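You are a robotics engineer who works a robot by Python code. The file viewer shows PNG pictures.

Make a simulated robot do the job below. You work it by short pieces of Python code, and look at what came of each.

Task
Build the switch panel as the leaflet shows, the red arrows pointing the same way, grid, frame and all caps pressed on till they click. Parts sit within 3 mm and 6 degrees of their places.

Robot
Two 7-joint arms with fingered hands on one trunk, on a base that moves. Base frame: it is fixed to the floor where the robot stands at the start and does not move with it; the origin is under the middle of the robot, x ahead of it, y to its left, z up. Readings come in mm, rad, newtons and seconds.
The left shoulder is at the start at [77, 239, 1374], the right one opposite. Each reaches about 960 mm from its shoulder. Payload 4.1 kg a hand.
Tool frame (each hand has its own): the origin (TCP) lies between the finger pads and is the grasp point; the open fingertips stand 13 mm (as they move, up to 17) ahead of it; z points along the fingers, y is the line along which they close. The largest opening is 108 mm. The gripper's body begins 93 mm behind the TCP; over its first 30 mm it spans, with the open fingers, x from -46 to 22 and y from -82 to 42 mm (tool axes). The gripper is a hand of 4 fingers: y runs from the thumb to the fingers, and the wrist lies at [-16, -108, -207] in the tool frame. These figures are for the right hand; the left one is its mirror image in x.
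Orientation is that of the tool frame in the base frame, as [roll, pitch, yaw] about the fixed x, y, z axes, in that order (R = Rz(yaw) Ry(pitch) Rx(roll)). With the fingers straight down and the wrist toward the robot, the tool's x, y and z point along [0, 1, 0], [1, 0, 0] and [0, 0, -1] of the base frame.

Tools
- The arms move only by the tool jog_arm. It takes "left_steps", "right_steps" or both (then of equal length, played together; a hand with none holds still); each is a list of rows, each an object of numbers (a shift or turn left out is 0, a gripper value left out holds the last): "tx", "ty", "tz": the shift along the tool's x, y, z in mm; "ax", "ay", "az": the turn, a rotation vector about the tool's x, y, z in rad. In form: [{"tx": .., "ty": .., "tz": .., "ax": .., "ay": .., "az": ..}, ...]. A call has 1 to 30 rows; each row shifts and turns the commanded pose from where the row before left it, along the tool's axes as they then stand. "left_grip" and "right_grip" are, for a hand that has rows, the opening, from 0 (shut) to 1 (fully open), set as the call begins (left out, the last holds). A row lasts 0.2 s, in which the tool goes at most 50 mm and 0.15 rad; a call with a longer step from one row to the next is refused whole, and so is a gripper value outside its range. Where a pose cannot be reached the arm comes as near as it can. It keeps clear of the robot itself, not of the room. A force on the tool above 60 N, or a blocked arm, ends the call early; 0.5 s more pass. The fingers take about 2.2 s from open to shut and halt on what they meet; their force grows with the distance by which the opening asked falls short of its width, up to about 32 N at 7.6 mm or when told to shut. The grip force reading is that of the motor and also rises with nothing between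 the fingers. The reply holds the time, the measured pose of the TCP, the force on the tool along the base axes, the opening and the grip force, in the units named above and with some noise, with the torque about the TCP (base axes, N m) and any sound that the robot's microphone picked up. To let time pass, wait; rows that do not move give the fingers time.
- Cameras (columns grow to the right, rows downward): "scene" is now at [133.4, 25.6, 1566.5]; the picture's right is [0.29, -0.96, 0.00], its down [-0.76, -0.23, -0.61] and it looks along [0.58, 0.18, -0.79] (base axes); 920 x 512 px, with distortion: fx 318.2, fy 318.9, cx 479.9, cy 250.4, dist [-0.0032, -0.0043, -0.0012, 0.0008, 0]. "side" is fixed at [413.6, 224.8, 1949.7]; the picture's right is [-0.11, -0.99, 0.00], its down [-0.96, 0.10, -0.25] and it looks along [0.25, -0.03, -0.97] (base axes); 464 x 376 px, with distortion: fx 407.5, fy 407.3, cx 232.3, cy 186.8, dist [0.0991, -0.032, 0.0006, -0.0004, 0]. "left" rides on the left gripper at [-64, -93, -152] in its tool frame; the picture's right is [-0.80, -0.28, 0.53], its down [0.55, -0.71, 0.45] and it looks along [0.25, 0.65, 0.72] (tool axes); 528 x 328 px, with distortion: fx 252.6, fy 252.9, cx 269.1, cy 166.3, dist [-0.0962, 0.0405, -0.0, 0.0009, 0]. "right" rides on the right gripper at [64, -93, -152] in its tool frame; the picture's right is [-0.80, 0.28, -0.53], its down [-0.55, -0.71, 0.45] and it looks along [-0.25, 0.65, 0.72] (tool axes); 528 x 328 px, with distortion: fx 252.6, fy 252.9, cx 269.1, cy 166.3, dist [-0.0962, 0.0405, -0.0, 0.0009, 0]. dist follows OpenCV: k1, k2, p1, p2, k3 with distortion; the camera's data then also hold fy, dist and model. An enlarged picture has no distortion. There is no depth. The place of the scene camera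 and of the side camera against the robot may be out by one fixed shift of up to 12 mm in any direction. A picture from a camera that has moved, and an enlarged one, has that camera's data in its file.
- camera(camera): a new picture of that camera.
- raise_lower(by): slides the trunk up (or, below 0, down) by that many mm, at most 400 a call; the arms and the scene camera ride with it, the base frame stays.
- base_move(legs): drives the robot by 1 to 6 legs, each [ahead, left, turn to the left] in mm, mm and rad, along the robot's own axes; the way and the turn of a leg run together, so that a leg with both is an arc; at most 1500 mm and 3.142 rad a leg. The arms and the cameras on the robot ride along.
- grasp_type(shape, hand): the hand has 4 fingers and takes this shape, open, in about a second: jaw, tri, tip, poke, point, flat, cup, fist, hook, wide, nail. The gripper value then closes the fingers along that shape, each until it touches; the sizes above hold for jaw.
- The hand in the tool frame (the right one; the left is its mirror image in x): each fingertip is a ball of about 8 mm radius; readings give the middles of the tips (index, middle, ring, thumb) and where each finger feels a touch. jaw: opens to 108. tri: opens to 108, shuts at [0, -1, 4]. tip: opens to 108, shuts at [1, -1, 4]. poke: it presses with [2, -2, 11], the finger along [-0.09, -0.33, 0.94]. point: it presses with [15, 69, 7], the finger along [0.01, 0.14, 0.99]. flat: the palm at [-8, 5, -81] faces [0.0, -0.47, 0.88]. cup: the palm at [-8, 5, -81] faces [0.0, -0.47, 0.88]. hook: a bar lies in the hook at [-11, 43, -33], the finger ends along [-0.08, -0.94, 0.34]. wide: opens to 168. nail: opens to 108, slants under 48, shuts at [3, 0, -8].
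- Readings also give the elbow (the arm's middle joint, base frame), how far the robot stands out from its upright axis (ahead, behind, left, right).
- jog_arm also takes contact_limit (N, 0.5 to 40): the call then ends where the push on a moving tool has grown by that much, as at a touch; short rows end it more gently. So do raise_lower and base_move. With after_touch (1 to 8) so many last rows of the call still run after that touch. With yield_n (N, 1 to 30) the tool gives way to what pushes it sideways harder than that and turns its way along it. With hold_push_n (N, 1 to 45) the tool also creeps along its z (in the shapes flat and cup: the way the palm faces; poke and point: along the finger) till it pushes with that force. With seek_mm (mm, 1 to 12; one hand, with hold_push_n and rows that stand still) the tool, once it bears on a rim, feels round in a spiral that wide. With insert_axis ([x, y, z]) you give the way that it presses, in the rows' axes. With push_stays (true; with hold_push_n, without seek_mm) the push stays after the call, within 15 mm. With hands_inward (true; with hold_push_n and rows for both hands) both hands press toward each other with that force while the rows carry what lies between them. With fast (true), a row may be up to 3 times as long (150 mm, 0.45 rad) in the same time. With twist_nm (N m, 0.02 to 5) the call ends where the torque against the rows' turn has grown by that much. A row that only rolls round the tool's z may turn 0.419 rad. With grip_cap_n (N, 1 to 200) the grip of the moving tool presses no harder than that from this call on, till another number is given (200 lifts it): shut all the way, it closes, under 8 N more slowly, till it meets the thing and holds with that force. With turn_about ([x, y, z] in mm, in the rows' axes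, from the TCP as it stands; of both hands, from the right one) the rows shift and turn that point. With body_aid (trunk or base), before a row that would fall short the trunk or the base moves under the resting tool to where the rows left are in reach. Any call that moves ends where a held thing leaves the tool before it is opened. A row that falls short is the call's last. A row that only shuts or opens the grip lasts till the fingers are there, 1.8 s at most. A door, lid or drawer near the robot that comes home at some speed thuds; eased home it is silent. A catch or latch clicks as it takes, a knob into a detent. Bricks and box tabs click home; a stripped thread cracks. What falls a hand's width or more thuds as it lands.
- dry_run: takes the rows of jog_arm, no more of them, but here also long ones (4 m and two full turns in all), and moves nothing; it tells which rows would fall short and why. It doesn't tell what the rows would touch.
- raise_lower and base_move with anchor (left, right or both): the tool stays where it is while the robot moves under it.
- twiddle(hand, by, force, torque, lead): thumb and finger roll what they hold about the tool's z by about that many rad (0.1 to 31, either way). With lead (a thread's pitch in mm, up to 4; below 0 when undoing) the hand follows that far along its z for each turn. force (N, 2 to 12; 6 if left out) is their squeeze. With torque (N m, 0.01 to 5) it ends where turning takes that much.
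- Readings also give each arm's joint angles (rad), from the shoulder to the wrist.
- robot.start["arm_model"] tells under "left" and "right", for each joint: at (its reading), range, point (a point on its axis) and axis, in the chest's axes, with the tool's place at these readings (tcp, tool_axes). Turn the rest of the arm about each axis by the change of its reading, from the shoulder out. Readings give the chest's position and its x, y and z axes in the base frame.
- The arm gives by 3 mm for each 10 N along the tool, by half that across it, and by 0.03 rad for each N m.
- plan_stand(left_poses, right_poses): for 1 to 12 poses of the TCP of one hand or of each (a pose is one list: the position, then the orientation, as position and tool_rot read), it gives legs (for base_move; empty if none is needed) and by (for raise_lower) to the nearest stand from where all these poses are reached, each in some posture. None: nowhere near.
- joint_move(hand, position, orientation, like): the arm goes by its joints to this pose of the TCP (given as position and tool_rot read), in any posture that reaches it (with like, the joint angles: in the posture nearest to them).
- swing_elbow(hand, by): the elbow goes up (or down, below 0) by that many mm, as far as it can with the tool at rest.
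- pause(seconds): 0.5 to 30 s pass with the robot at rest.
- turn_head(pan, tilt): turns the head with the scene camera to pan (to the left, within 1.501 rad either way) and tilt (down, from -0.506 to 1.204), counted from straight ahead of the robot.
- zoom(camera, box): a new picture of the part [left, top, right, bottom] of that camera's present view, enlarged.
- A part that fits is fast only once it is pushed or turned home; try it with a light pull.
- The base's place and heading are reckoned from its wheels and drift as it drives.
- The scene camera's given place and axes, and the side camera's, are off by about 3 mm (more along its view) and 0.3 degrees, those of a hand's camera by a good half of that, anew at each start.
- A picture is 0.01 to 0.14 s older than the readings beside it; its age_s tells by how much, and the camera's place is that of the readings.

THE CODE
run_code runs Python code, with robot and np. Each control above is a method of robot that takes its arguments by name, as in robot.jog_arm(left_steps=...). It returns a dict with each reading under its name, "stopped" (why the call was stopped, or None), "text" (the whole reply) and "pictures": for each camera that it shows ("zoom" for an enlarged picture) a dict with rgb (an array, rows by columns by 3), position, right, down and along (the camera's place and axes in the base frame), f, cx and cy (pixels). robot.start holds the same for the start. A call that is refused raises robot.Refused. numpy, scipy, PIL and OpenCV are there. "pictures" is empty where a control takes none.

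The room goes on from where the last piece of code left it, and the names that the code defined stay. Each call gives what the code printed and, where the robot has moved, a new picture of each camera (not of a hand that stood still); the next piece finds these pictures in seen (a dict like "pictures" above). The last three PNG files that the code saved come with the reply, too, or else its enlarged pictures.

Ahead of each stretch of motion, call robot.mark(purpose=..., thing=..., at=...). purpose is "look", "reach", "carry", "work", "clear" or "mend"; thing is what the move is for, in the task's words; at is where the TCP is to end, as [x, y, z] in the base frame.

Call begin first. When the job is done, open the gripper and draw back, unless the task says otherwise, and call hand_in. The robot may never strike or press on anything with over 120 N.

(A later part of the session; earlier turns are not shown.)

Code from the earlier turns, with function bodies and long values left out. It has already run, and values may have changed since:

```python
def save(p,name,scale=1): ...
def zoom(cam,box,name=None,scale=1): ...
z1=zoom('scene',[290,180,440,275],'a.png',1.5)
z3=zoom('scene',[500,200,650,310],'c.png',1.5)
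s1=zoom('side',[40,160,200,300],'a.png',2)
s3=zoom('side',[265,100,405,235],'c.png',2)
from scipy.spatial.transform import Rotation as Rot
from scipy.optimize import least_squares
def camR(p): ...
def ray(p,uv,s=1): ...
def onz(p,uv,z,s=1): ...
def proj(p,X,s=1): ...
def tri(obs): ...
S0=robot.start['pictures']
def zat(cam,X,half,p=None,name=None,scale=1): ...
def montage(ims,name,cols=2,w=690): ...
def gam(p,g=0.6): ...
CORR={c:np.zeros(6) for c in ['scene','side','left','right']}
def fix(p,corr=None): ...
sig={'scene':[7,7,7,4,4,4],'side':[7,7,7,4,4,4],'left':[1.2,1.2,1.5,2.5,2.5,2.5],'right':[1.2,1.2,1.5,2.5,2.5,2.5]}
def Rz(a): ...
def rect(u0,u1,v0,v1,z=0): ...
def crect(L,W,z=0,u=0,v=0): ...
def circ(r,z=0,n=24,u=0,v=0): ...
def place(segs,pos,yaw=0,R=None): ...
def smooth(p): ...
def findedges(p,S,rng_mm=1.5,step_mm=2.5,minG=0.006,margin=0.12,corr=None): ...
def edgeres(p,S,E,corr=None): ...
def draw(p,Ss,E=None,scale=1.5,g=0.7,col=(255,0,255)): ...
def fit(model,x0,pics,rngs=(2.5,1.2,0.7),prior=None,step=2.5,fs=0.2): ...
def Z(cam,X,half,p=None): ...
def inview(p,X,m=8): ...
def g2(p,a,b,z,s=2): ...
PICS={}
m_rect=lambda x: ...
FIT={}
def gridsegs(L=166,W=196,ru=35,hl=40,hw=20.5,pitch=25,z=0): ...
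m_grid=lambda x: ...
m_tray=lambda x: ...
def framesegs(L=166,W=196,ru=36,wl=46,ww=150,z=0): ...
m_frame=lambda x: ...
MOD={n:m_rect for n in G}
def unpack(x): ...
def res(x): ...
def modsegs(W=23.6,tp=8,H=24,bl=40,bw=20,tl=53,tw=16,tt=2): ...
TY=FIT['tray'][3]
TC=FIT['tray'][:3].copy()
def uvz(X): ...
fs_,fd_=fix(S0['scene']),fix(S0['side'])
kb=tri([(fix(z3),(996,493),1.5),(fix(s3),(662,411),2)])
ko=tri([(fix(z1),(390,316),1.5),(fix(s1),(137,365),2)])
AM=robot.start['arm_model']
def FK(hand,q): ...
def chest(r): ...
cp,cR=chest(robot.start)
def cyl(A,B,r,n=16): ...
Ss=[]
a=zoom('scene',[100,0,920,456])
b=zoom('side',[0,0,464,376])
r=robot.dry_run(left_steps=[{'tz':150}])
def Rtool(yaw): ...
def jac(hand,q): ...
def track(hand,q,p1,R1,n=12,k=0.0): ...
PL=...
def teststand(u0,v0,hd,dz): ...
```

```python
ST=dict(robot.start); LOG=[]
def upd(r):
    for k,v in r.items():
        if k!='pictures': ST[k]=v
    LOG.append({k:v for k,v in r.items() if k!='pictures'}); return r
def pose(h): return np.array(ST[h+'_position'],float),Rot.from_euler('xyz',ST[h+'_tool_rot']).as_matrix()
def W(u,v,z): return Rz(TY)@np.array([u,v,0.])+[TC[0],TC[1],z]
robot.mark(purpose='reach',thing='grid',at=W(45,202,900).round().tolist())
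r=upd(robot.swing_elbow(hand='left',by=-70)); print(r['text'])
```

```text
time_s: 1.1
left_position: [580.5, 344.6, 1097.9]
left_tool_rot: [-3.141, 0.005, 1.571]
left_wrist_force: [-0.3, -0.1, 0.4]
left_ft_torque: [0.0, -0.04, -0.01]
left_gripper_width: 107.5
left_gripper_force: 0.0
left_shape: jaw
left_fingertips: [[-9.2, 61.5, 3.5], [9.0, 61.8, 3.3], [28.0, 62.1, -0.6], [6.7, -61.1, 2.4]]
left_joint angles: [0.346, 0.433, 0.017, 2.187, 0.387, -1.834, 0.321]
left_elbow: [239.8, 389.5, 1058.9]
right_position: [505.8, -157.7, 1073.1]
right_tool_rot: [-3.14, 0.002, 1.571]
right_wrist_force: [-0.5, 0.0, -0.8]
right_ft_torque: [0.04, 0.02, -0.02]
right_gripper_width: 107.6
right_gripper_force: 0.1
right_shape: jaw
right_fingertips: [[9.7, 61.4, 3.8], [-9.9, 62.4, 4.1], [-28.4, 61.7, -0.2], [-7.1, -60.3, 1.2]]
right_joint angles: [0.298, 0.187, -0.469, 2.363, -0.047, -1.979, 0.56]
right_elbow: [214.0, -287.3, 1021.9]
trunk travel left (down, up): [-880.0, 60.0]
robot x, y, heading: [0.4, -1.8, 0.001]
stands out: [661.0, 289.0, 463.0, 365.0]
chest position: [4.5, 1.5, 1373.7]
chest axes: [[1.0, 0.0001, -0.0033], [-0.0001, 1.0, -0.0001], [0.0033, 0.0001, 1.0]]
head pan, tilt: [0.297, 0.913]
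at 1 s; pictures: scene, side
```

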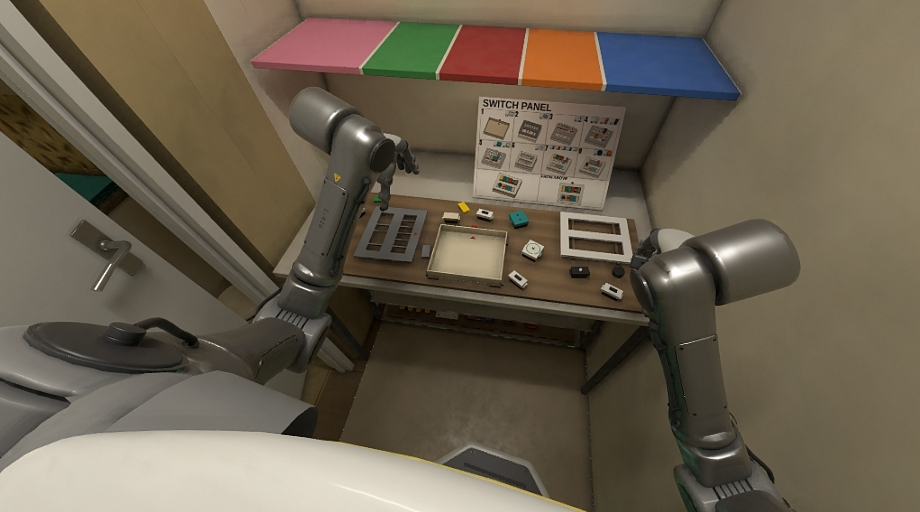

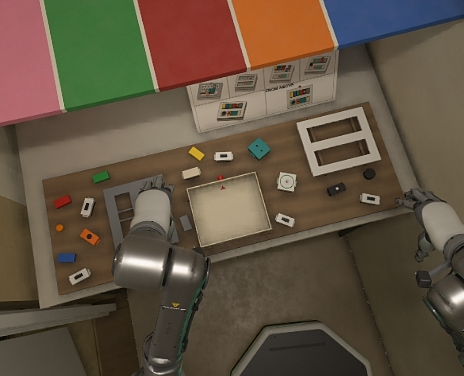

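```python
for c in ('left','right','scene'):
    for i in range(3):
        p=robot.camera(camera=c)['pictures'][c]; print(c,p['position'],np.round(p['along'],4).tolist())
goal=W(-520,-5,0)[:2]; th=TY-0.001
d=goal-np.array([0.4,-1.8]); leg=(Rz(-th/2)[:2,:2]@d)/np.sinc(th/2/np.pi)
print(goal,leg,th)
r=upd(robot.base_move(legs=[[float(leg[0]),float(leg[1]),float(th)]])); print(r['text'])
```

```text
left [ 487.5  280.8 1251. ] [0.6499, 0.2453, -0.7193]
left [ 487.5  280.8 1251. ] [0.6499, 0.2453, -0.7193]
left [ 487.5  280.8 1251. ] [0.6499, 0.2453, -0.7193]
right [ 413.3  -93.  1224.8] [0.6491, -0.2495, -0.7186]
right [ 413.3  -93.  1224.8] [0.6491, -0.2495, -0.7186]
right [ 413.3  -93.  1224.8] [0.6491, -0.2495, -0.7186]
scene [ 133.8   24.3 1566.3] [0.5821, 0.179, -0.7932]
scene [ 133.8   24.3 1566.3] [0.5821, 0.179, -0.7932]
scene [ 133.8   24.3 1566.3] [0.5821, 0.179, -0.7932]
[119.71 133.28] [128.94 126.15] 0.14574539585571378
time_s: 3.3
left_position: [645.5, 562.4, 1097.2]
left_tool_rot: [-3.139, 0.001, 1.714]
left_wrist_force: [0.6, -0.4, 0.3]
left_ft_torque: [-0.04, 0.02, 0.02]
left_gripper_width: 107.5
left_gripper_force: 0.0
left_shape: jaw
left_fingertips: [[-9.2, 61.5, 3.5], [9.0, 61.8, 3.3], [28.0, 62.1, -0.6], [6.7, -61.1, 2.4]]
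left_joint angles: [0.347, 0.435, 0.016, 2.187, 0.386, -1.838, 0.321]
left_elbow: [299.3, 560.2, 1062.5]
right_position: [644.2, 53.7, 1074.0]
right_tool_rot: [-3.139, 0.002, 1.715]
right_wrist_force: [-0.6, -1.2, -0.9]
right_ft_torque: [0.0, -0.02, 0.0]
right_gripper_width: 107.6
right_gripper_force: 0.0
right_shape: jaw
right_fingertips: [[9.7, 61.4, 3.8], [-9.9, 62.4, 4.1], [-28.4, 61.7, -0.2], [-7.1, -60.3, 1.2]]
right_joint angles: [0.298, 0.185, -0.469, 2.363, -0.047, -1.981, 0.56]
right_elbow: [373.9, -117.3, 1017.5]
trunk travel left (down, up): [-880.0, 60.0]
robot x, y, heading: [119.6, 132.3, 0.142]
stands out: [661.0, 289.0, 464.0, 364.0]
chest position: [124.2, 138.6, 1373.3]
chest axes: [[0.9896, 0.1436, -0.003], [-0.1436, 0.9896, -0.0005], [0.0028, 0.001, 1.0]]
head pan, tilt: [0.297, 0.913]
at 3 s; pictures: scene, right, left, side
```

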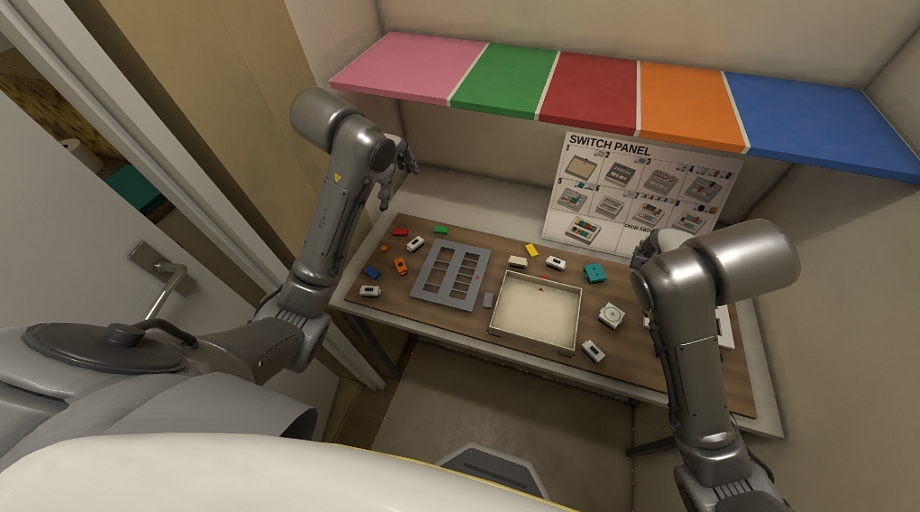

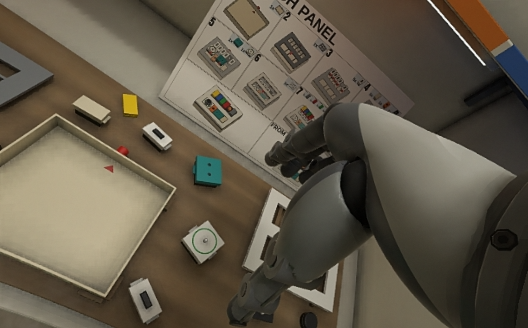

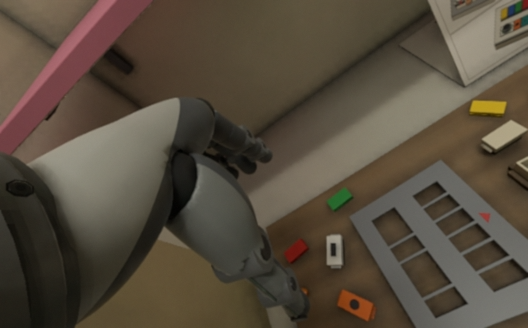

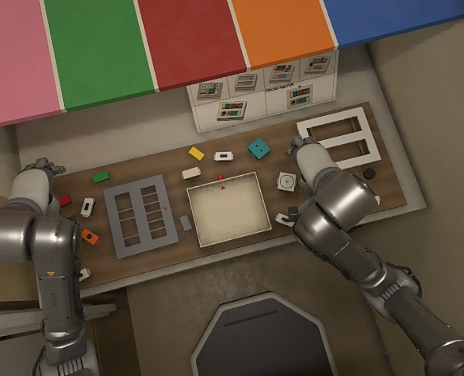

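```python
def T4(p,R): T=np.eye(4);T[:3,:3]=R;T[:3,3]=p;return T
def E6(x): return T4(x[:3],Rot.from_rotvec(np.array(x[3:])/1000).as_matrix())
def L6(T): return np.concatenate([T[:3,3],Rot.from_matrix(T[:3,:3]).as_rotvec()*1000])
inv=np.linalg.inv
DM=np.eye(4)      # map -> odometry frame
def rawT(p): return T4(p['position'],camR(p))
def fix(p,corr=None):
    if p.get('_fixed'): return p
    sh=p.get('sh')
    if sh is not None and 'T' in sh: Tm=sh['T']
    else:
        Tm=rawT(p)@E6((corr or CORR)[p['cam']])
        if p['cam']!='side': Tm=inv(DM)@Tm
    q=dict(p);q['_fixed']=True;q['position']=Tm[:3,3];q['right'],q['down'],q['along']=Tm[:3,0],Tm[:3,1],Tm[:3,2];q['_R']=Tm[:3,:3];return q
def camR(p):
    if '_R' in p: return p['_R']
    U,_,Vt=np.linalg.svd(np.stack([p['right'],p['down'],p['along']],1).astype(float)); return U@Vt
class View:
    def __init__(s,cam):
        s.cam=cam; s.sh={}; s.full=robot.camera(camera=cam)['pictures'][cam]; s.full.update(cam=cam,sh=s.sh); s.items=[]
    def z(s,X,half):
        z=zat(s.cam,X,half,fix(s.full)); z.update(cam=s.cam,sh=s.sh); return z
    def box(s,b):
        z=zoom(s.cam,b); z.update(cam=s.cam,sh=s.sh); return z
    def T(s): q=fix(s.full); return T4(q['position'],q['_R'])
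    def locate(s,items,rngs=(3,1.5,.8),prior=(3,3,3,4,4,4),step=3):
        """items: list of (picture, segments)"""
        T0=s.T(); x=np.zeros(6)
        for rg in rngs:
            s.sh['T']=T0@E6(x); Es=[findedges(p,S,rg,step) for p,S in items]
            def f(x):
                s.sh['T']=T0@E6(x); return np.concatenate([edgeres(p,S,E) for (p,S),E in zip(items,Es)]+[x/np.array(prior)*.2])
            x=least_squares(f,x,loss='cauchy',f_scale=max(.15,rg/5),x_scale='jac').x
        r=f(x)[:-6]; s.items=items; s.Es=Es
        return x,len(r),round(float(np.median(np.abs(r))),2),round(float(np.mean(np.abs(r)<.25)),2)
SEG=lambda n: MOD[n](FIT[n])
def items_for(v,names,half=None):
    out=[]
    for n in names:
        if inview(fix(v.full),FIT[n][:3]):
            hf=half or (150 if n in('tray','grid','frame') else 60)
            out.append((v.z(FIT[n][:3],hf),SEG(n)))
    return out
VS=View('scene'); it=items_for(VS,['tray','grid','W1','orange','W2','teal','dimmer','W4','W3','beige']); T0=VS.T()
print(VS.locate(it,rngs=(4,2,1,.7),prior=(8,8,2,8,8,8)))
print('scene shift in map',VS.T()[:3,3]-T0[:3,3],L6(VS.T()@inv(T0))[3:])
VL=View('left'); it=items_for(VL,['grid','orange','W2','green','beige','yellow']); T0=VL.T(); print(VL.locate(it,rngs=(4,2,1,.7),prior=(8,8,2,8,8,8)));print('left',VL.T()[:3,3]-T0[:3,3],L6(VL.T()@inv(T0))[3:])
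VR=View('right'); it=items_for(VR,['tray','teal','dimmer','W4','W3','beige','yellow']); T0=VR.T(); print(VR.locate(it,rngs=(4,2,1,.7),prior=(8,8,2,8,8,8)));print('right',VR.T()[:3,3]-T0[:3,3],L6(VR.T()@inv(T0))[3:])
VD=View('side'); it=items_for(VD,['tray','grid','W2','teal','W3','beige','green']); T0=VD.T(); print(VD.locate(it,rngs=(1.5,.7)));print('side',VD.T()[:3,3]-T0[:3,3],L6(VD.T()@inv(T0))[3:])
montage([draw(*VS.items[0]),draw(*VS.items[1]),draw(*VL.items[0]),draw(*VR.items[0])],'a.png',2,800)
```

```text
(array([ 1.44, -0.44,  0.81, -0.39, -1.95, -2.2 ]), 1416, 0.08, 0.99)
scene shift in map [ 1.37 -0.95 -0.38] [0.03 0.44 2.93]
(array([ 1.61,  1.71, -0.25,  0.83, -1.68,  0.44]), 789, 0.13, 0.91)
left [-1.75 -0.67 -1.44] [ 1.44 -1.27 -0.01]
(array([ 1.68,  0.34,  3.16,  4.47, -6.23, -0.01]), 595, 0.07, 0.98)
right [ 2.59 -1.98 -1.51] [5.61 0.68 5.17]
(array([ 0.02,  0.86, -0.1 ,  0.75,  0.03, -0.14]), 1370, 0.13, 0.96)
side [-0.85  0.08 -0.12] [-0.15 -0.74  0.12]
at 3 s; pictures: a.png
```

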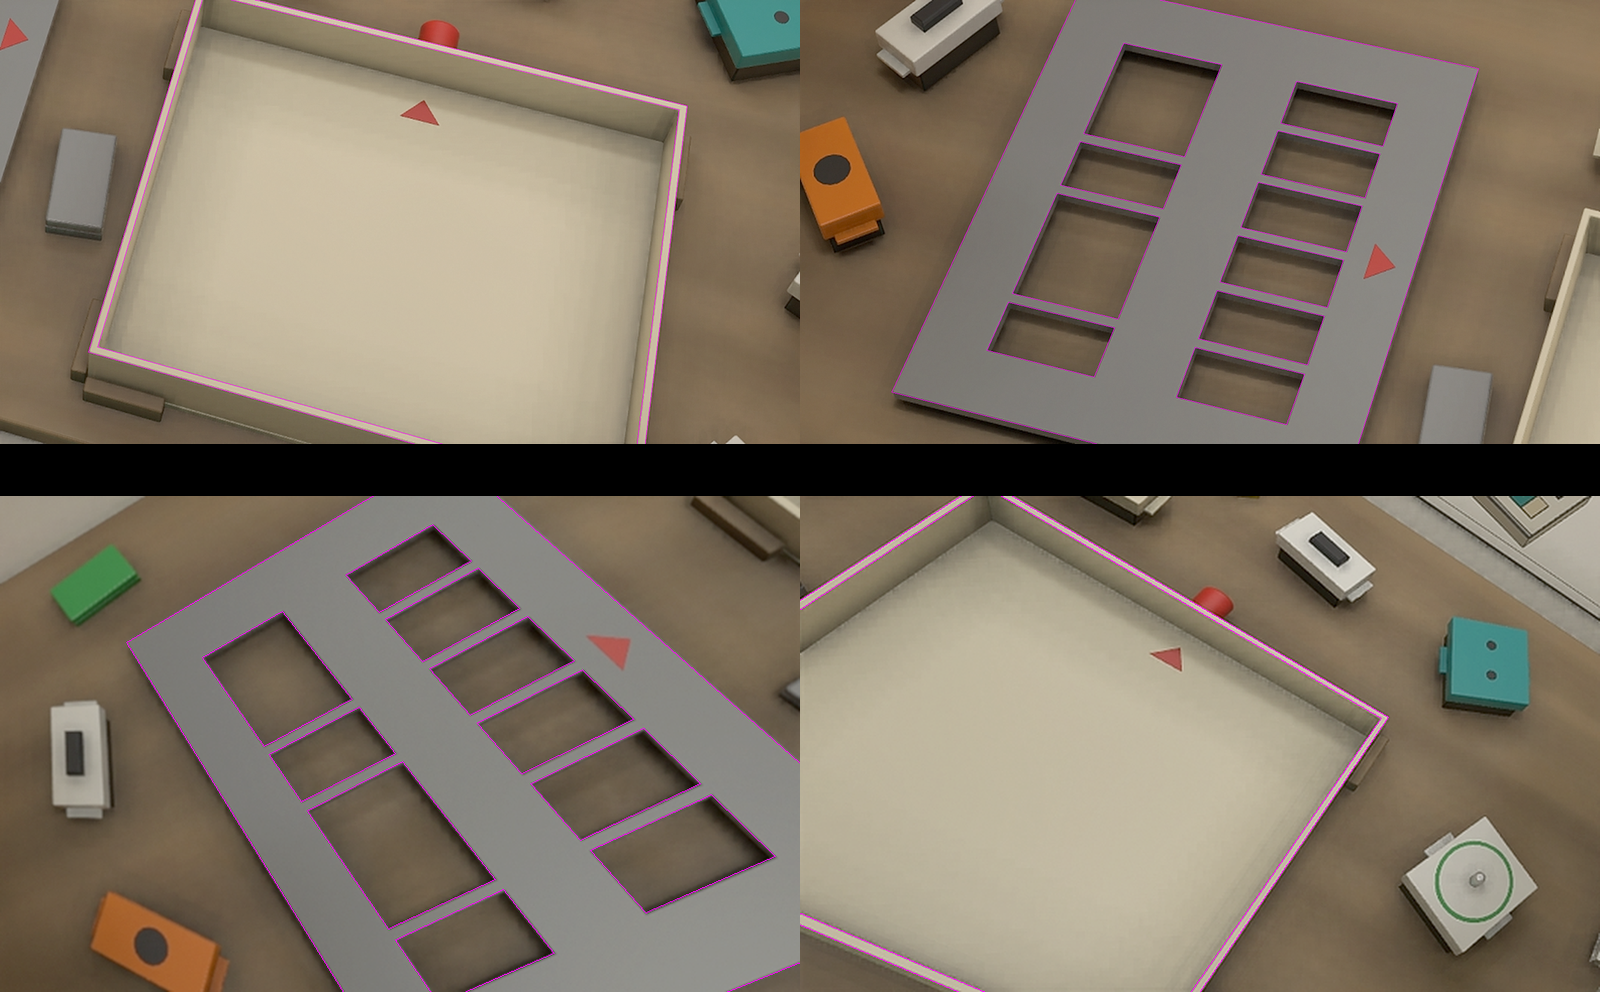

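```python
CAL=[]
def rec(v,w=1.): CAL.append((v.cam,rawT(v.full),v.T().copy(),w))
for v in (VS,VL,VR): rec(v)
for c in ('left','right','scene'): CAL.append((c+'0',rawT(S0[c]),rawT(S0[c])@E6(CORR[c]),1.))
def calib(show=True):
    global DM
    cs=['scene','left','right']
    def f(x):
        D=E6(np.array([x[0],x[1],x[2],x[3],x[4],x[5]])); r=[]
        X={c:x[6+6*i:12+6*i] for i,c in enumerate(cs)}
        Cc=T4([TC[0],TC[1],850],np.eye(3)); D=Cc@D@inv(Cc)
        for c,Tr,Tm,w in CAL:
            if c.endswith('0'): e=L6(inv(Tr@E6(X[c[:-1]]))@Cc@E6(np.r_[0,0,x[2],x[3],x[4],0]+np.r_[x[24:26],0,0,0,x[26]])@inv(Cc)@Tm)
            else: e=L6(inv(Tr@E6(X[c]))@D@Tm)
            r.append(w*e/np.array([.8,.8,.8,2.2,2.2,2.2]))
        for c in cs: r.append(X[c]/np.array(sig[c]))
        r.append(x[:6]/np.array([10,10,10,2,2,10])); r.append(x[24:]/np.array([3,3,5]))
        return np.concatenate(r)
    so=least_squares(f,np.zeros(27),loss='soft_l1'); x=so.x
    Cc=T4([TC[0],TC[1],850],np.eye(3)); DM=Cc@E6(x[:6])@inv(Cc)
    for i,c in enumerate(cs): CORR[c]=x[6+6*i:12+6*i]
    if show: print('D',x[:6],{c:CORR[c] for c in cs},'rms',np.sqrt(np.mean(so.fun**2)).round(2))
calib()
r=upd(robot.grasp_type(shape='tri',hand='left')); print({k:r[k] for k in r if k.startswith('left')})
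```

```text
D [-1.33  0.94  0.31  0.77  0.23 -2.64] {'scene': array([-5.41,  5.89, 11.61, -1.85,  0.28,  3.88]), 'left': array([ 0.36,  0.85, -0.63,  0.23, -1.28, -0.43]), 'right': array([ 0.76, -1.01,  0.58,  0.57,  1.18,  1.28])} rms 0.63
{'left_position': [645.7, 562.3, 1096.8], 'left_tool_rot': [-3.139, 0.001, 1.714], 'left_wrist_force': [0.3, 0.1, -0.4], 'left_ft_torque': [0.02, 0.03, 0.03], 'left_gripper_width': 105.6, 'left_gripper_force': 0.0, 'left_shape': 'tri', 'left_fingertips': [[-10.1, 61.3, 4.5], [9.0, 61.8, 3.3], [26.5, -8.6, -56.0], [6.7, -61.1, 2.4]], 'left_joint angles': [0.347, 0.435, 0.014, 2.185, 0.386, -1.836, 0.321], 'left_elbow': [299.3, 560.2, 1062.5]}
at 4 s; pictures: scene, side
```

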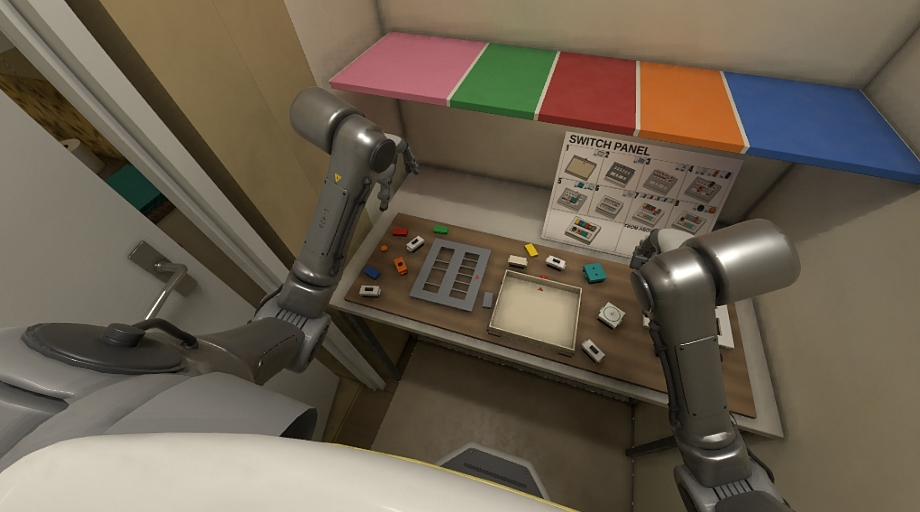

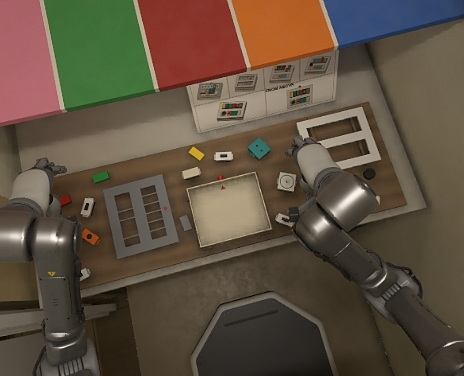

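```python
def Tread(h): p,R=pose(h); return T4(p,R)
def Tmap(h): return inv(DM)@Tread(h)
def slerp(R0,R1,s): return Rot.from_rotvec(Rot.from_matrix(R1@R0.T).as_rotvec()*s).as_matrix()@R0
def dense(Ts,blend=30):
    """dense poses through waypoints, corners rounded"""
    P=[T[:3,3] for T in Ts]; n=len(Ts)
    Ls=[max(np.linalg.norm(P[i+1]-P[i]),300*Rot.from_matrix(Ts[i+1][:3,:3]@Ts[i][:3,:3].T).magnitude(),1e-6) for i in range(n-1)]
    def at(i,s): return P[i]+s*(P[i+1]-P[i]),slerp(Ts[i][:3,:3],Ts[i+1][:3,:3],s)
    bl=blend if hasattr(blend,'__len__') else [blend]*(n-2)
    fin=[0]+[min(bl[i-1]/Ls[i],.5) for i in range(1,n-1)]; fout=[min(bl[i]/Ls[i],.5) for i in range(n-2)]+[0]
    out=[]
    for i in range(n-1):
        for s in np.linspace(fin[i],1-fout[i],20): out.append(at(i,s))
        if i<n-2:
            a=at(i,1-fout[i]);b=at(i,1);c=at(i+1,fin[i+1])
            for t in np.linspace(0,1,16)[1:-1]:
                out.append(((1-t)**2*a[0]+2*t*(1-t)*b[0]+t*t*c[0],slerp(slerp(a[1],b[1],t),slerp(b[1],c[1],t),t)))
    return out
def sample(dn,v=42,w=.13,n=None):
    c=[0]
    for a,b in zip(dn[:-1],dn[1:]): c.append(c[-1]+max(np.linalg.norm(b[0]-a[0])/v,Rot.from_matrix(b[1]@a[1].T).magnitude()/w,1e-9))
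    c=np.array(c); tot=c[-1]
    if n is None: n=int(np.ceil(tot+(1.8 if tot>1.5 else .3)))
    sp=np.minimum(1,np.minimum((np.arange(n)+.8)/2.2,(n-np.arange(n)-.4)/2.4)); ss=np.cumsum(sp)/sp.sum()*tot
    out=[]
    for s in ss:
        k=min(np.searchsorted(c,s),len(c)-1); k=max(k,1); t=np.clip((s-c[k-1])/(c[k]-c[k-1]),0,1)
        out.append(T4(dn[k-1][0]+t*(dn[k][0]-dn[k-1][0]),slerp(dn[k-1][1],dn[k][1],t)))
    return out
def torows(T0,Ts):
    rows=[]
    for T in Ts:
        d=inv(T0)@T; a=Rot.from_matrix(d[:3,:3]).as_rotvec(); T0=T
        rows.append(dict(zip(['tx','ty','tz','ax','ay','az'],[round(float(x),5) for x in list(d[:3,3])+list(a)])))
    return rows
EST={}   # best estimate of each tool in the map
def cur(h): return EST[h] if h in EST else Tmap(h)
def brief(r,hs=('left','right')):
    for h in hs:
        T=Tmap(h); R=Rz(-TY)@T[:3,:3]
        print(h,'uvz',uvz(T[:3,3]).round(1),'yaw %.1f'%np.degrees(np.arctan2(R[1,1],R[0,1])),'tilt',R[:2,2].round(3),'F',np.round(Rz(-TY)@np.array(r[h+'_wrist_force']),1),'Tq',r[h+'_ft_torque'],'w',r[h+'_gripper_width'],'gf',r[h+'_gripper_force'],'elbow',uvz(r[h+'_elbow']).round(),'\n   tips',r[h+'_fingertips'],'q',r[h+'_joint angles'])
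    extra=[l for l in r['text'].split('\n') if l.split(':')[0] not in KNOWN]
    print('t',r['time_s'],'stopped',r['stopped'],extra,'chest z',r['chest position'][2])
KNOWN=set(robot.start.keys())
def go(left=None,right=None,v=42,w=.13,blend=30,dry=False,n=None,extra=0,**kw):
    """left/right: lists of waypoint poses (map frame)"""
    plans={h:dense([cur(h)]+list(wp),blend) for h,wp in (('left',left),('right',right)) if wp is not None}
    N=n or max(len(sample(d,v,w)) for d in plans.values())
    steps={h+'_steps':torows(cur(h),sample(d,v,w,N))+[{'tx':0}]*extra for h,d in plans.items()}
    if dry: r=robot.dry_run(**steps); print(N,'rows:',r['text'].split('\n')[0:-1]); return r
    r=upd(robot.jog_arm(**steps,**kw))
    for h,wp in (('left',left),('right',right)):
        if wp is None: continue
        if r['stopped'] or 'hold_push_n' in kw: EST.pop(h,None)
        else:
            e=L6(inv(wp[-1])@Tmap(h)); print(h,'reading - plan (tool axes)',e.round(1))
            EST[h]=wp[-1].copy() if np.linalg.norm(e[:3])<3 and np.linalg.norm(e[3:])<15 else Tmap(h)
    brief(r,list(plans)); return r
def TP(u,v,z,yawdeg=0): return T4(W(u,v,z),Rtool(TY+np.radians(yawdeg)))
def up(T,dz): T=T.copy();T[2,3]+=dz;return T
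def TO(n): return T4(FIT[n][:3],Rz(FIT[n][3]))
Ggrid=T4([33.8,5.9,0.8],Rtool(0))     # tool in the grid's frame
Tpick=TO('grid')@Ggrid
print(uvz(Tpick[:3,3]))
robot.mark(purpose='reach',thing='grid',at=Tpick[:3,3].round().tolist())
go(left=[up(Tpick,75),up(Tpick,32)],dry=True)
r=go(left=[up(Tpick,75),up(Tpick,32)],left_grip=1)
```

```text
[ 51.71 202.31 846.11]
15 rows: ['every row is in reach']
left reading - plan (tool axes) [-1.7  0.9 -2.9 -0.2 -1.9 -0.4]
left uvz [ 50.1 201.4 881. ] yaw -88.6 tilt [-0. -0.] F [-0.2  0.2  0.5] Tq [-0.01, 0.0, -0.02] w 105.4 gf 0.2 elbow [-273.  386. 1065.] 
   tips [[-10.1, 61.3, 4.5], [9.0, 61.8, 3.3], [27.6, -8.1, -59.9], [6.7, -61.1, 2.4]] q [0.372, 0.466, -0.316, 1.653, 1.141, -1.517, -1.044]
t 8.3 stopped None ["left joints allow a turn about the tool's z of: [2.618, -1.745]"] chest z 1373.7
at 8 s; pictures: scene, left, side
```

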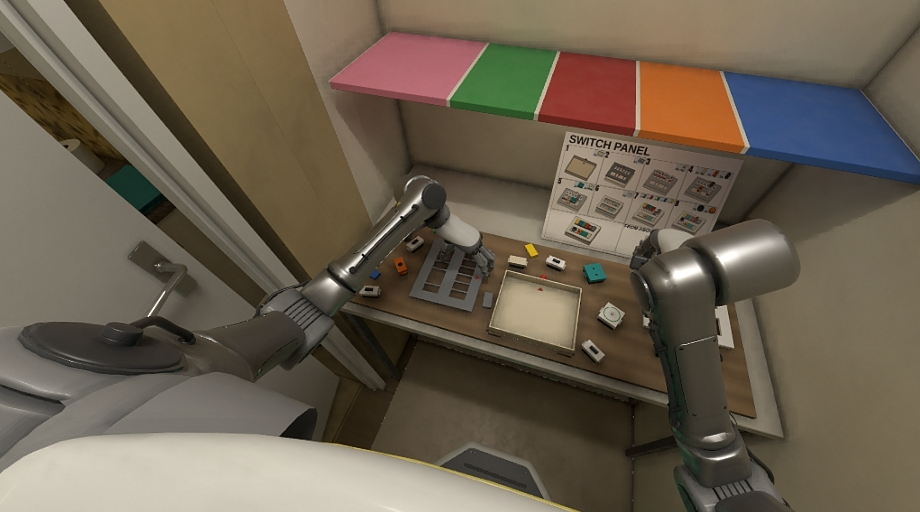

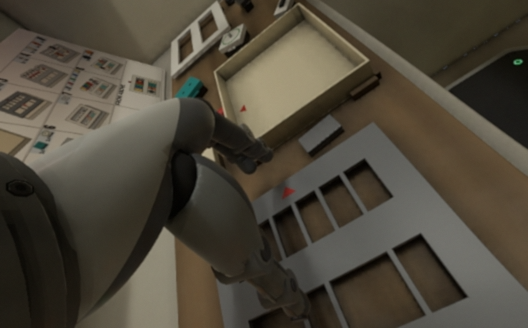

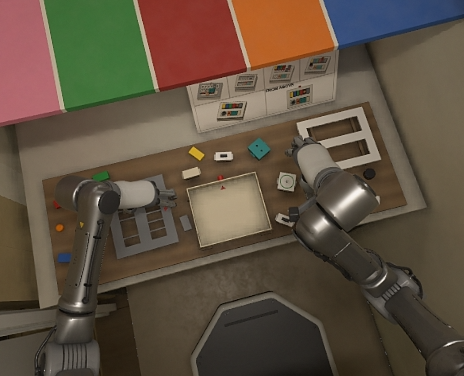

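```python
# nominal camera-in-tool transforms, from the first readings
XT={h:inv(T4(robot.start[h+'_position'],Rot.from_euler('xyz',robot.start[h+'_tool_rot']).as_matrix()))@rawT(S0[h]) for h in('left','right')}
for h in XT: print(XT[h].round(4).tolist())
VL=View('left'); print((inv(Tread('left'))@rawT(VL.full)).round(4).tolist())
a=VL.box([250,110,528,328]); b=VL.box([200,0,400,150]); T0=VL.T()
print(VL.locate([(a,SEG('grid')),(b,SEG('tray'))],rngs=(3,1.5,.7)))
print('left',VL.T()[:3,3]-T0[:3,3],L6(VL.T()@inv(T0))[3:])
def toolfrom(v): return v.T()@inv(E6(CORR[v.cam]))@inv(XT[v.cam])
Tt=toolfrom(VL); print('tool by camera',uvz(Tt[:3,3]),'by reading',uvz(Tmap('left')[:3,3]),'plan',uvz(up(Tpick,32)[:3,3]))
def ballsegs(T,tips,p,r=8):
    q=fix(p);S=[]
    for t in tips:
        X=T[:3,:3]@np.array(t)+T[:3,3]; a=X-q['position'];a/=np.linalg.norm(a);e1=np.cross(a,q['down']);e1/=np.linalg.norm(e1);e2=np.cross(a,e1)
        c=[X+r*(np.cos(k)*e1+np.sin(k)*e2) for k in np.linspace(0,2*np.pi,25)];S+=[(c[i],c[i+1]) for i in range(24)]
    return np.array(S)
c=VL.box([200,100,310,190]); d=VL.box([230,250,350,328])
VS=View('scene'); it=items_for(VS,['tray','W1','teal','dimmer','W4','W3','beige','orange']); print(VS.locate(it,rngs=(2,1,.7)))
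e=VS.z(Tt[:3,3],130)
tips=ST['left_fingertips']
montage([draw(a,SEG('grid'),VL.Es[0]),draw(c,ballsegs(Tt,tips,c),g=.5),draw(d,ballsegs(Tt,tips,d),g=.5),draw(e,ballsegs(Tt,tips,e),g=.5)],'a.png',2,800)
```

```text
[[-0.7962, 0.5518, 0.2483, -63.5481], [-0.2865, -0.7052, 0.6485, -92.1137], [0.533, 0.4452, 0.7195, -152.9476], [0.0, 0.0, 0.0, 1.0]]
[[-0.7994, -0.5476, -0.2473, 63.6188], [0.282, -0.7054, 0.6503, -92.1258], [-0.5306, 0.4501, 0.7183, -149.881], [0.0, 0.0, 0.0, 1.0]]
[[-0.7964, 0.5509, 0.2496, -63.0195], [-0.2842, -0.7052, 0.6496, -93.1874], [0.5338, 0.4464, 0.7182, -151.6191], [0.0, 0.0, 0.0, 1.0]]
(array([-1.88,  0.59, -0.95, -2.41,  6.26, -2.74]), 867, 0.11, 0.73)
left [1.48 0.76 1.42] [3.67 6.22 0.44]
tool by camera [ 51.54 203.57 880.55] by reading [ 50.08 201.42 881.04] plan [ 51.71 202.31 878.11]
(array([ 0.01,  0.26, -0.42, -0.32, -0.05,  0.49]), 745, 0.08, 0.99)
at 8 s; pictures: a.png
```

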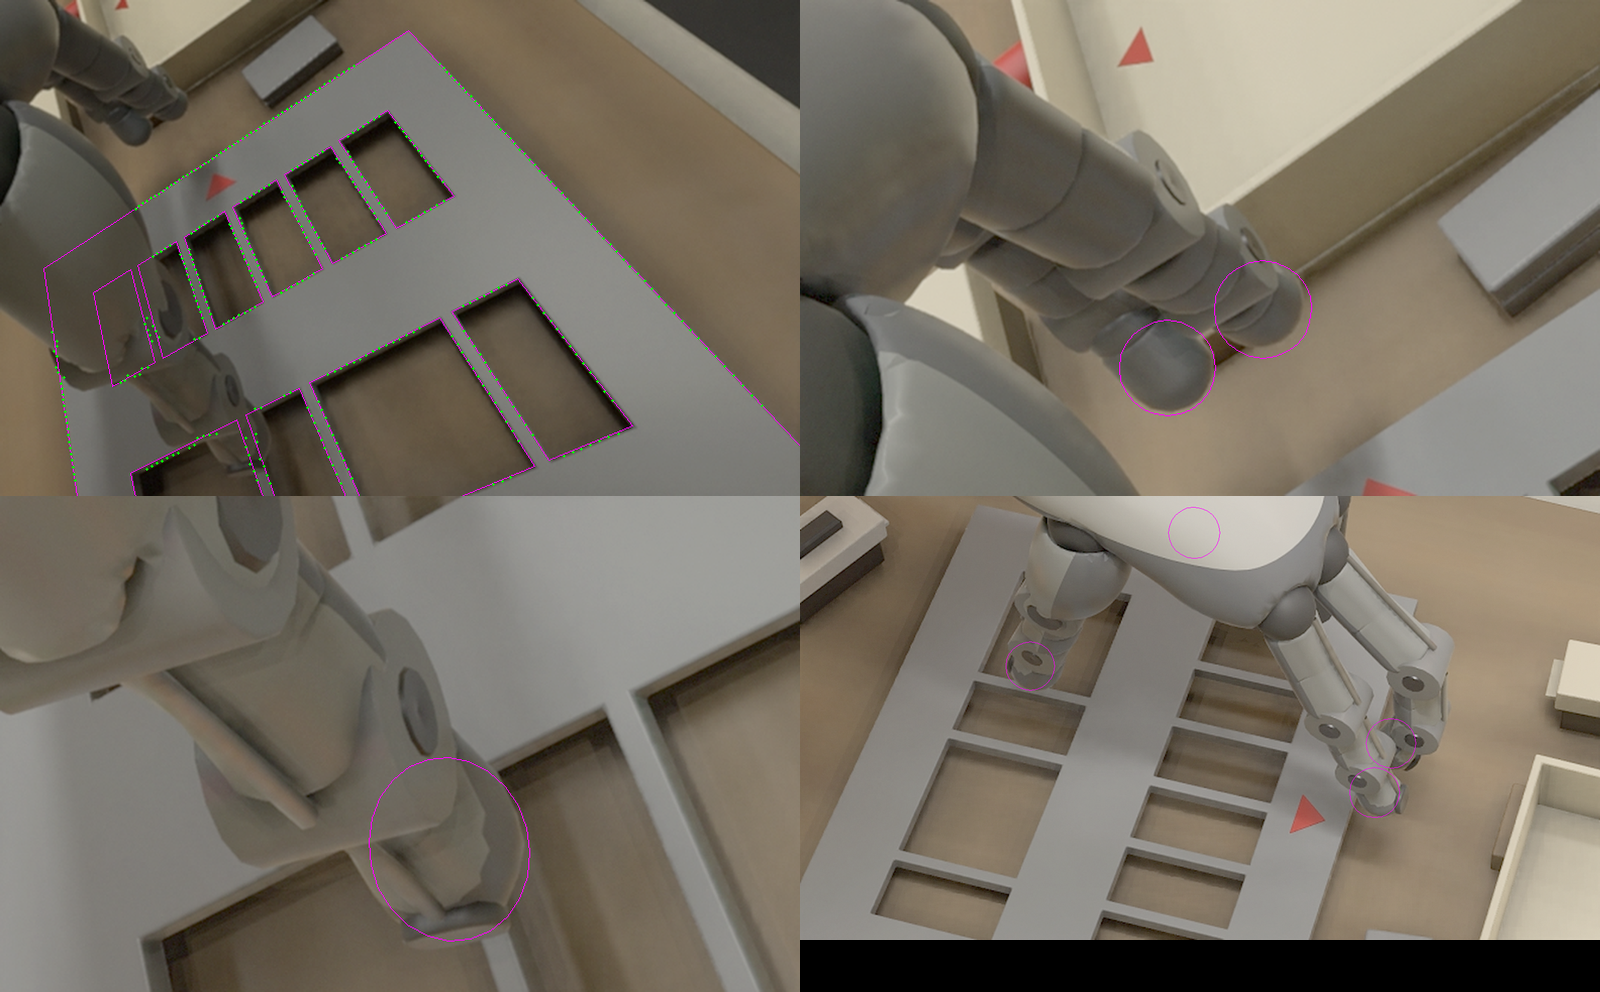

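```python
Mx=np.diag([-1,1,1.]); Mc=np.diag([-1,1,1.])
Rs=[XT['left'][:3,:3],Mx@XT['right'][:3,:3]@Mc,(inv(Tread('left'))@rawT(VL.full))[:3,:3]]
Rm=Rot.from_matrix(Rs).mean().as_matrix()
XT={'left':T4([-63.8,-92.8,-151.8],Rm),'right':T4([63.8,-92.8,-151.8],Mx@Rm@Mc)}
rec(VL);rec(VS);calib()
Tt=toolfrom(VL); print('tool by camera',uvz(Tt[:3,3]),'by reading',uvz(Tmap('left')[:3,3]),L6(inv(Tmap('left'))@Tt))
def fuse(h,v,wc=.7):
    Tt=toolfrom(v); Tr=Tmap(h); d=L6(inv(Tr)@Tt); EST[h]=Tr@E6(d*np.array([wc,wc,wc,.5,.5,.5])); return d
fuse('left',VL)
r=go(left=[up(Tpick,12),Tpick],v=10,contact_limit=4)
```

```text
D [-2.    0.66  0.1  -0.75 -0.19 -2.23] {'scene': array([-6.37,  6.6 , 11.31, -2.13,  1.2 ,  2.86]), 'left': array([ 0.2 ,  1.48, -0.88,  0.07,  0.07, -2.07]), 'right': array([ 0.39, -0.75,  0.2 ,  0.57,  1.85,  0.48])} rms 0.69
tool by camera [ 51.71 202.39 881.79] by reading [ 50.87 201.53 881.55] [ 0.86 -0.85 -0.23  2.56 -1.68 -0.16]
left reading - plan (tool axes) [-0.3 -0.4 -0.1  0.2 -3.1  0.1]
left uvz [ 51.4 202.7 846.3] yaw -88.7 tilt [-0.  0.] F [-0.4  0.3  0.7] Tq [-0.03, 0.0, 0.0] w 105.4 gf 0.1 elbow [-275.  383. 1061.] 
   tips [[-10.1, 61.3, 4.5], [9.0, 61.8, 3.3], [27.6, -8.1, -59.9], [6.7, -61.1, 2.4]] q [0.367, 0.447, -0.339, 1.562, 1.127, -1.459, -1.114]
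t 10.2 stopped None ["left joints allow a turn about the tool's z of: [2.618, -1.745]"] chest z 1373.7
at 10 s; pictures: scene, left, side
```

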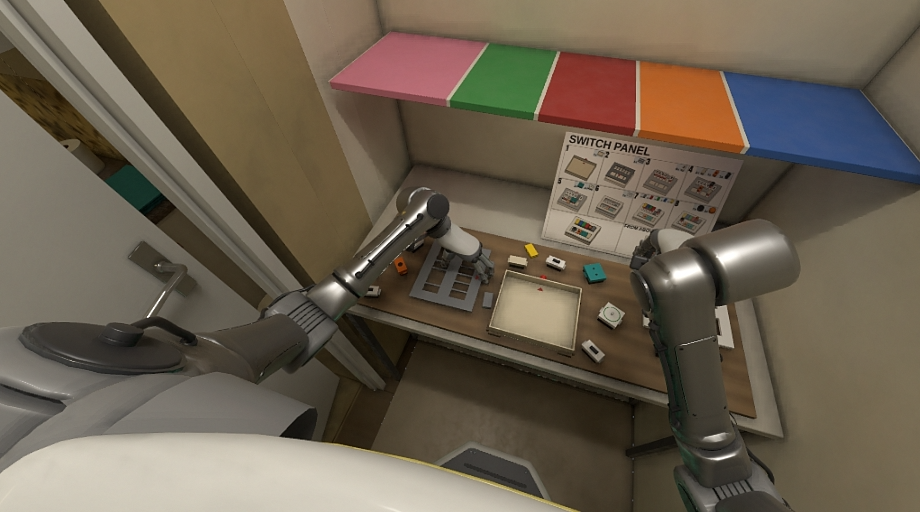

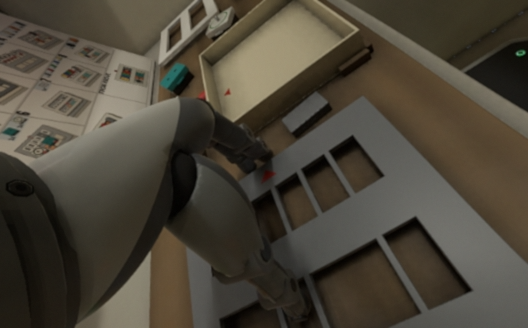

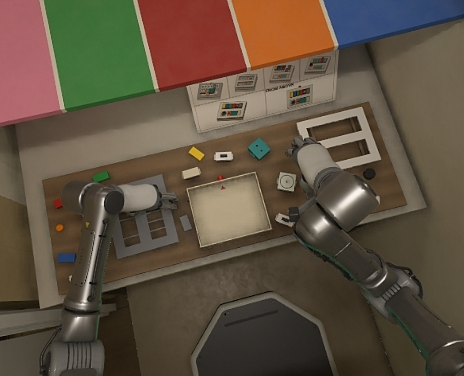

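```python
def grip(h,g,cap=None,n=1,**kw):
    a={h+'_steps':[{'tx':0}]*n,h+'_grip':g}
    if cap: a['grip_cap_n']=cap
    r=upd(robot.jog_arm(**a,**kw)); brief(r,[h]); return r
r=grip('left',0,16)
VL=View('left'); a=VL.box([250,110,528,328]); b=VL.box([200,0,400,150])
print(VL.locate([(a,SEG('grid')),(b,SEG('tray'))],rngs=(2,1.2,.7)))
VS=View('scene'); Tt=toolfrom(VL); e=VS.z(Tt[:3,3],130); print(uvz(Tt[:3,3]))
montage([draw(a,SEG('grid')),draw(e,[SEG('grid'),ballsegs(Tt,ST['left_fingertips'],e)],g=.5)],'a.png',2,800)
```

```text
left uvz [ 51.4 203.1 846.4] yaw -88.7 tilt [-0.  0.] F [ 0.1  0.3 -0.5] Tq [0.07, -0.01, -0.02] w 97.7 gf 15.6 elbow [-275.  383. 1061.] 
   tips [[-9.1, 54.0, 5.4], [9.3, 54.0, 4.2], [27.3, -6.9, -62.4], [7.6, -56.0, 3.7]] q [0.367, 0.449, -0.339, 1.564, 1.126, -1.459, -1.114]
t 11.3 stopped None ['left_mean force: [0.11, 0.3, -0.22]', 'left_touch: [[-8.9, 49.2, 2.0], [9.7, 49.0, 4.5], -, [5.8, -49.9, 0.9]]', 'right_mean force: [0.13, 0.04, -0.06]', "left joints allow a turn about the tool's z of: [2.618, -1.745]"] chest z 1373.7
(array([-1.44, -0.37,  0.49, -2.38,  4.72, -2.16]), 734, 0.15, 0.64)
[ 51.97 202.51 846.98]
at 11 s; pictures: scene, left, side, a.png
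```

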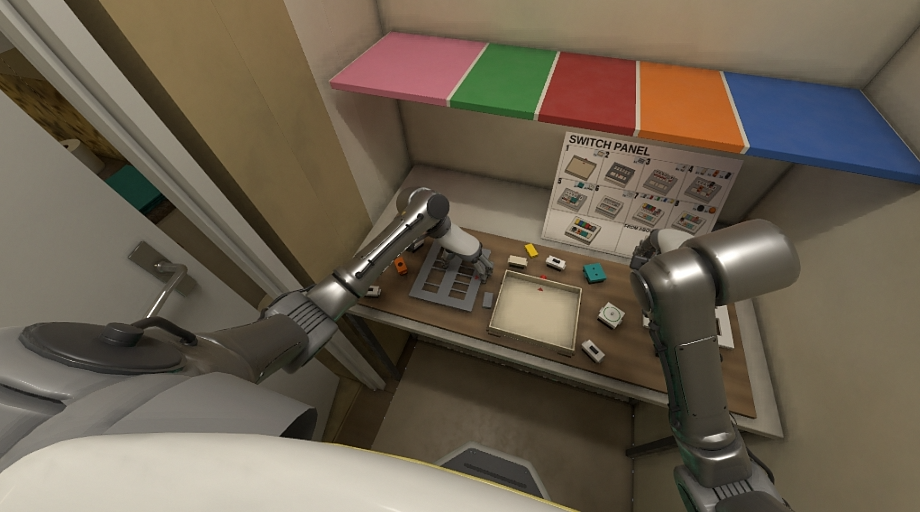

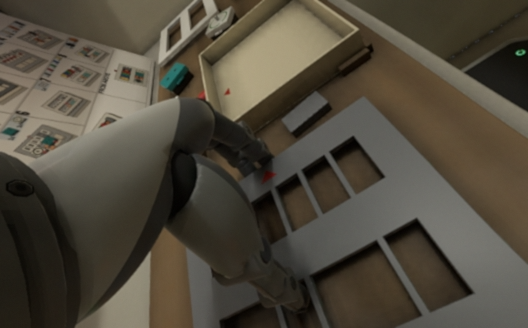

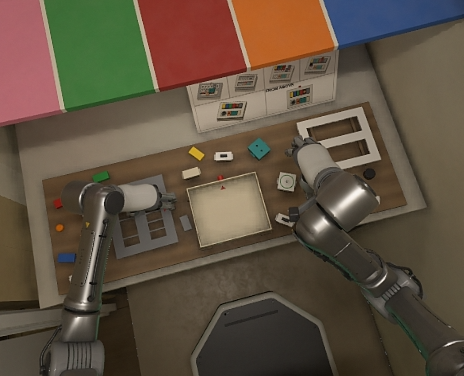

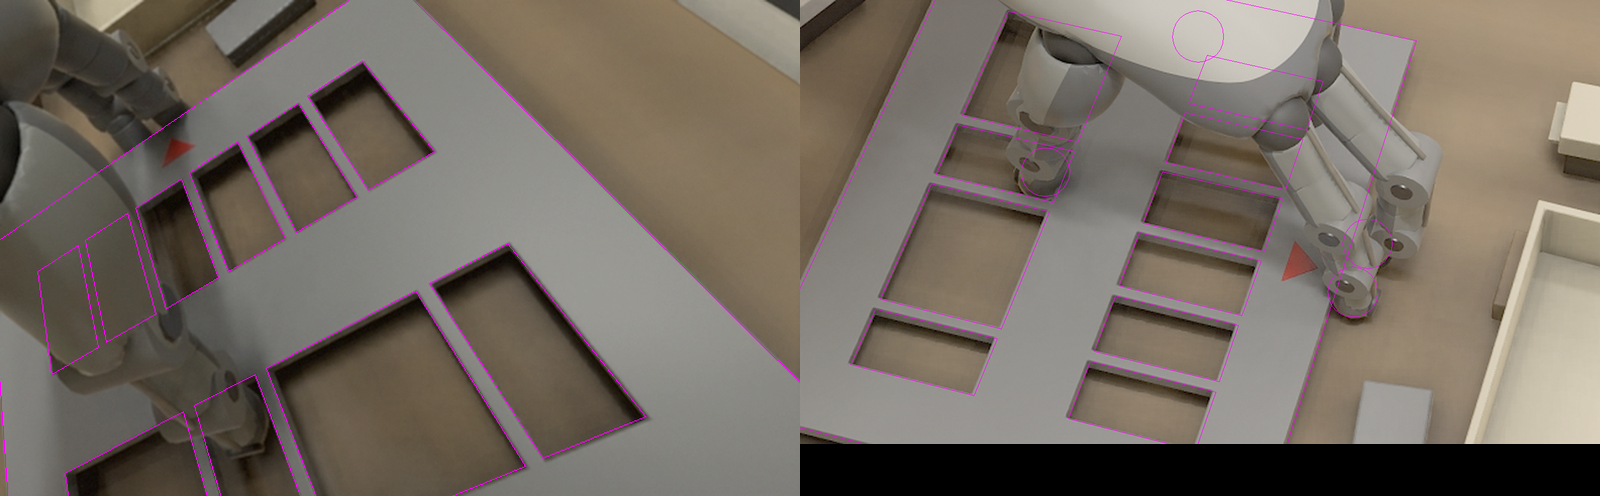

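```python
Gh=inv(TO('grid'))@cur('left')   # tool in grid frame
def PN(u,v,z,yawdeg=0): return T4(W(u,v,z),Rz(TY+np.radians(yawdeg)))   # part pose in the panel
ZG=864.2
Tpl=PN(0,0,ZG)@Gh
robot.mark(purpose='carry',thing='grid',at=Tpl[:3,3].round().tolist())
T0=cur('left'); wp=[up(T0,48),up(Tpl,32),up(Tpl,16)]
go(left=wp,dry=True)
r=go(left=wp,v=30,w=.11,blend=[20,10])
```

```text
15 rows: ['every row is in reach']
left reading - plan (tool axes) [ 0.2 -0.9  1.4 -3.5 -1.2  2.3]
left uvz [ 32.9   6.1 879.6] yaw -0.1 tilt [ 0. -0.] F [-0.4  0.2 -1.3] Tq [-0.01, -0.06, -0.01] w 97.1 gf 16.1 elbow [-316.  251. 1009.] 
   tips [[-10.4, 54.2, 4.9], [9.1, 54.1, 4.3], [27.6, -3.8, -71.3], [7.6, -56.0, 3.7]] q [0.284, 0.113, -0.838, 1.717, -0.234, -1.41, 0.942]
t 16.2 stopped None ['left_touch: [[-9.6, 49.2, 3.1], [8.8, 48.4, 3.8], -, [6.1, -49.9, 0.6]]', "left joints allow a turn about the tool's z of: [3.84, -0.524]"] chest z 1373.0
at 16 s; pictures: scene, left, side
```

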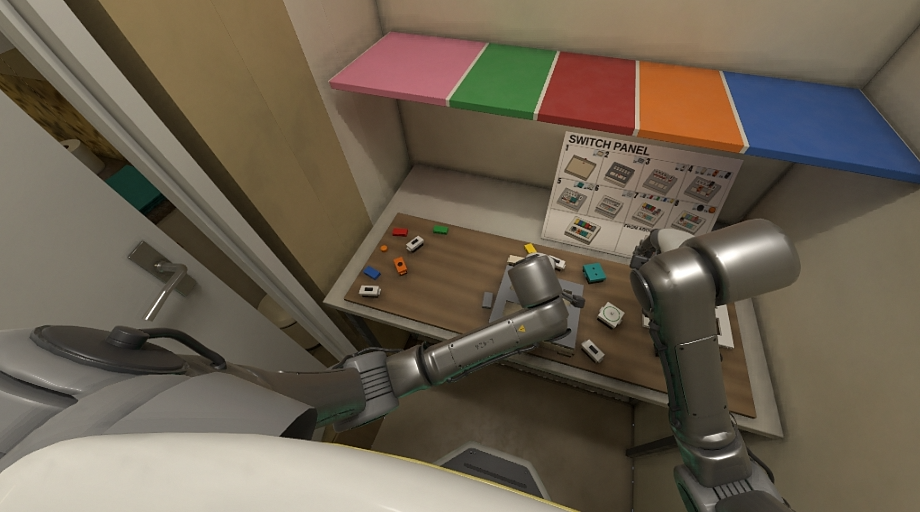

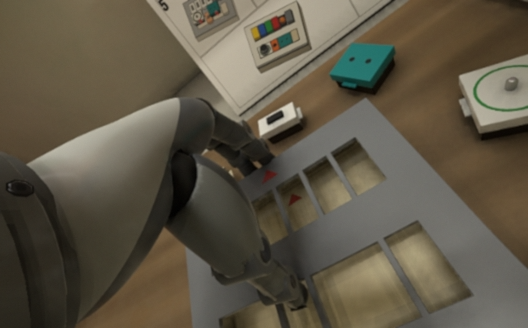

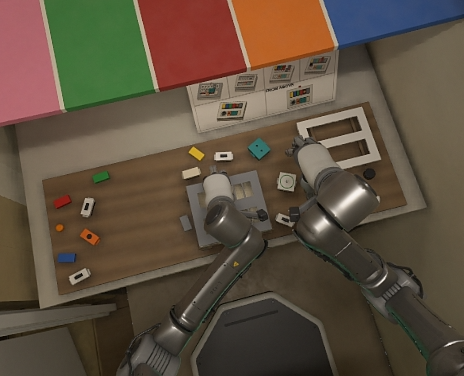

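```python
def m6(segs,Tref): return lambda x: place(segs,(Tref@E6(x))[:3,3],R=(Tref@E6(x))[:3,:3])
GS=gridsegs(166,196,36,41.2,21.2)
VR=View('right'); it=items_for(VR,['teal','dimmer','W4','W3','frame']); print(VR.locate(it,rngs=(2,1,.7)))
VD=View('side'); it=items_for(VD,['W2','teal','W3','beige','green','W1','orange','dimmer']); print(VD.locate(it,rngs=(1.5,.7)))
VS=View('scene'); it=items_for(VS,['W1','teal','dimmer','W4','W2','orange','green']); print(VS.locate(it,rngs=(2,1,.7)))
Tref=PN(0,0,ZG+16)
pics=[VR.box([0,90,220,310]),VD.z(Tref[:3,3],140),VS.z(Tref[:3,3],150)]
x,Es,st=fit(m6(GS,Tref),np.zeros(6),pics,rngs=(3,1.5,.7)); print(x,st)
montage([draw(p,m6(GS,Tref)(x),E) for p,E in zip(pics,Es)],'a.png',2,900)
```

```text
(array([-0.01, -0.19, -0.75,  0.77,  4.01,  0.28]), 387, 0.05, 0.9)
(array([-1.47,  1.03, -0.18,  0.89,  1.22,  0.09]), 370, 0.07, 0.91)
(array([ 0.09,  0.75, -0.51,  0.46, -0.12,  0.31]), 328, 0.05, 0.95)
[ -0.05   0.21  -2.91  14.66 -10.49 -14.45] [('right', 561, 0.34), ('side', 482, 0.16), ('scene', 295, 0.15)]
at 16 s; pictures: a.png
```

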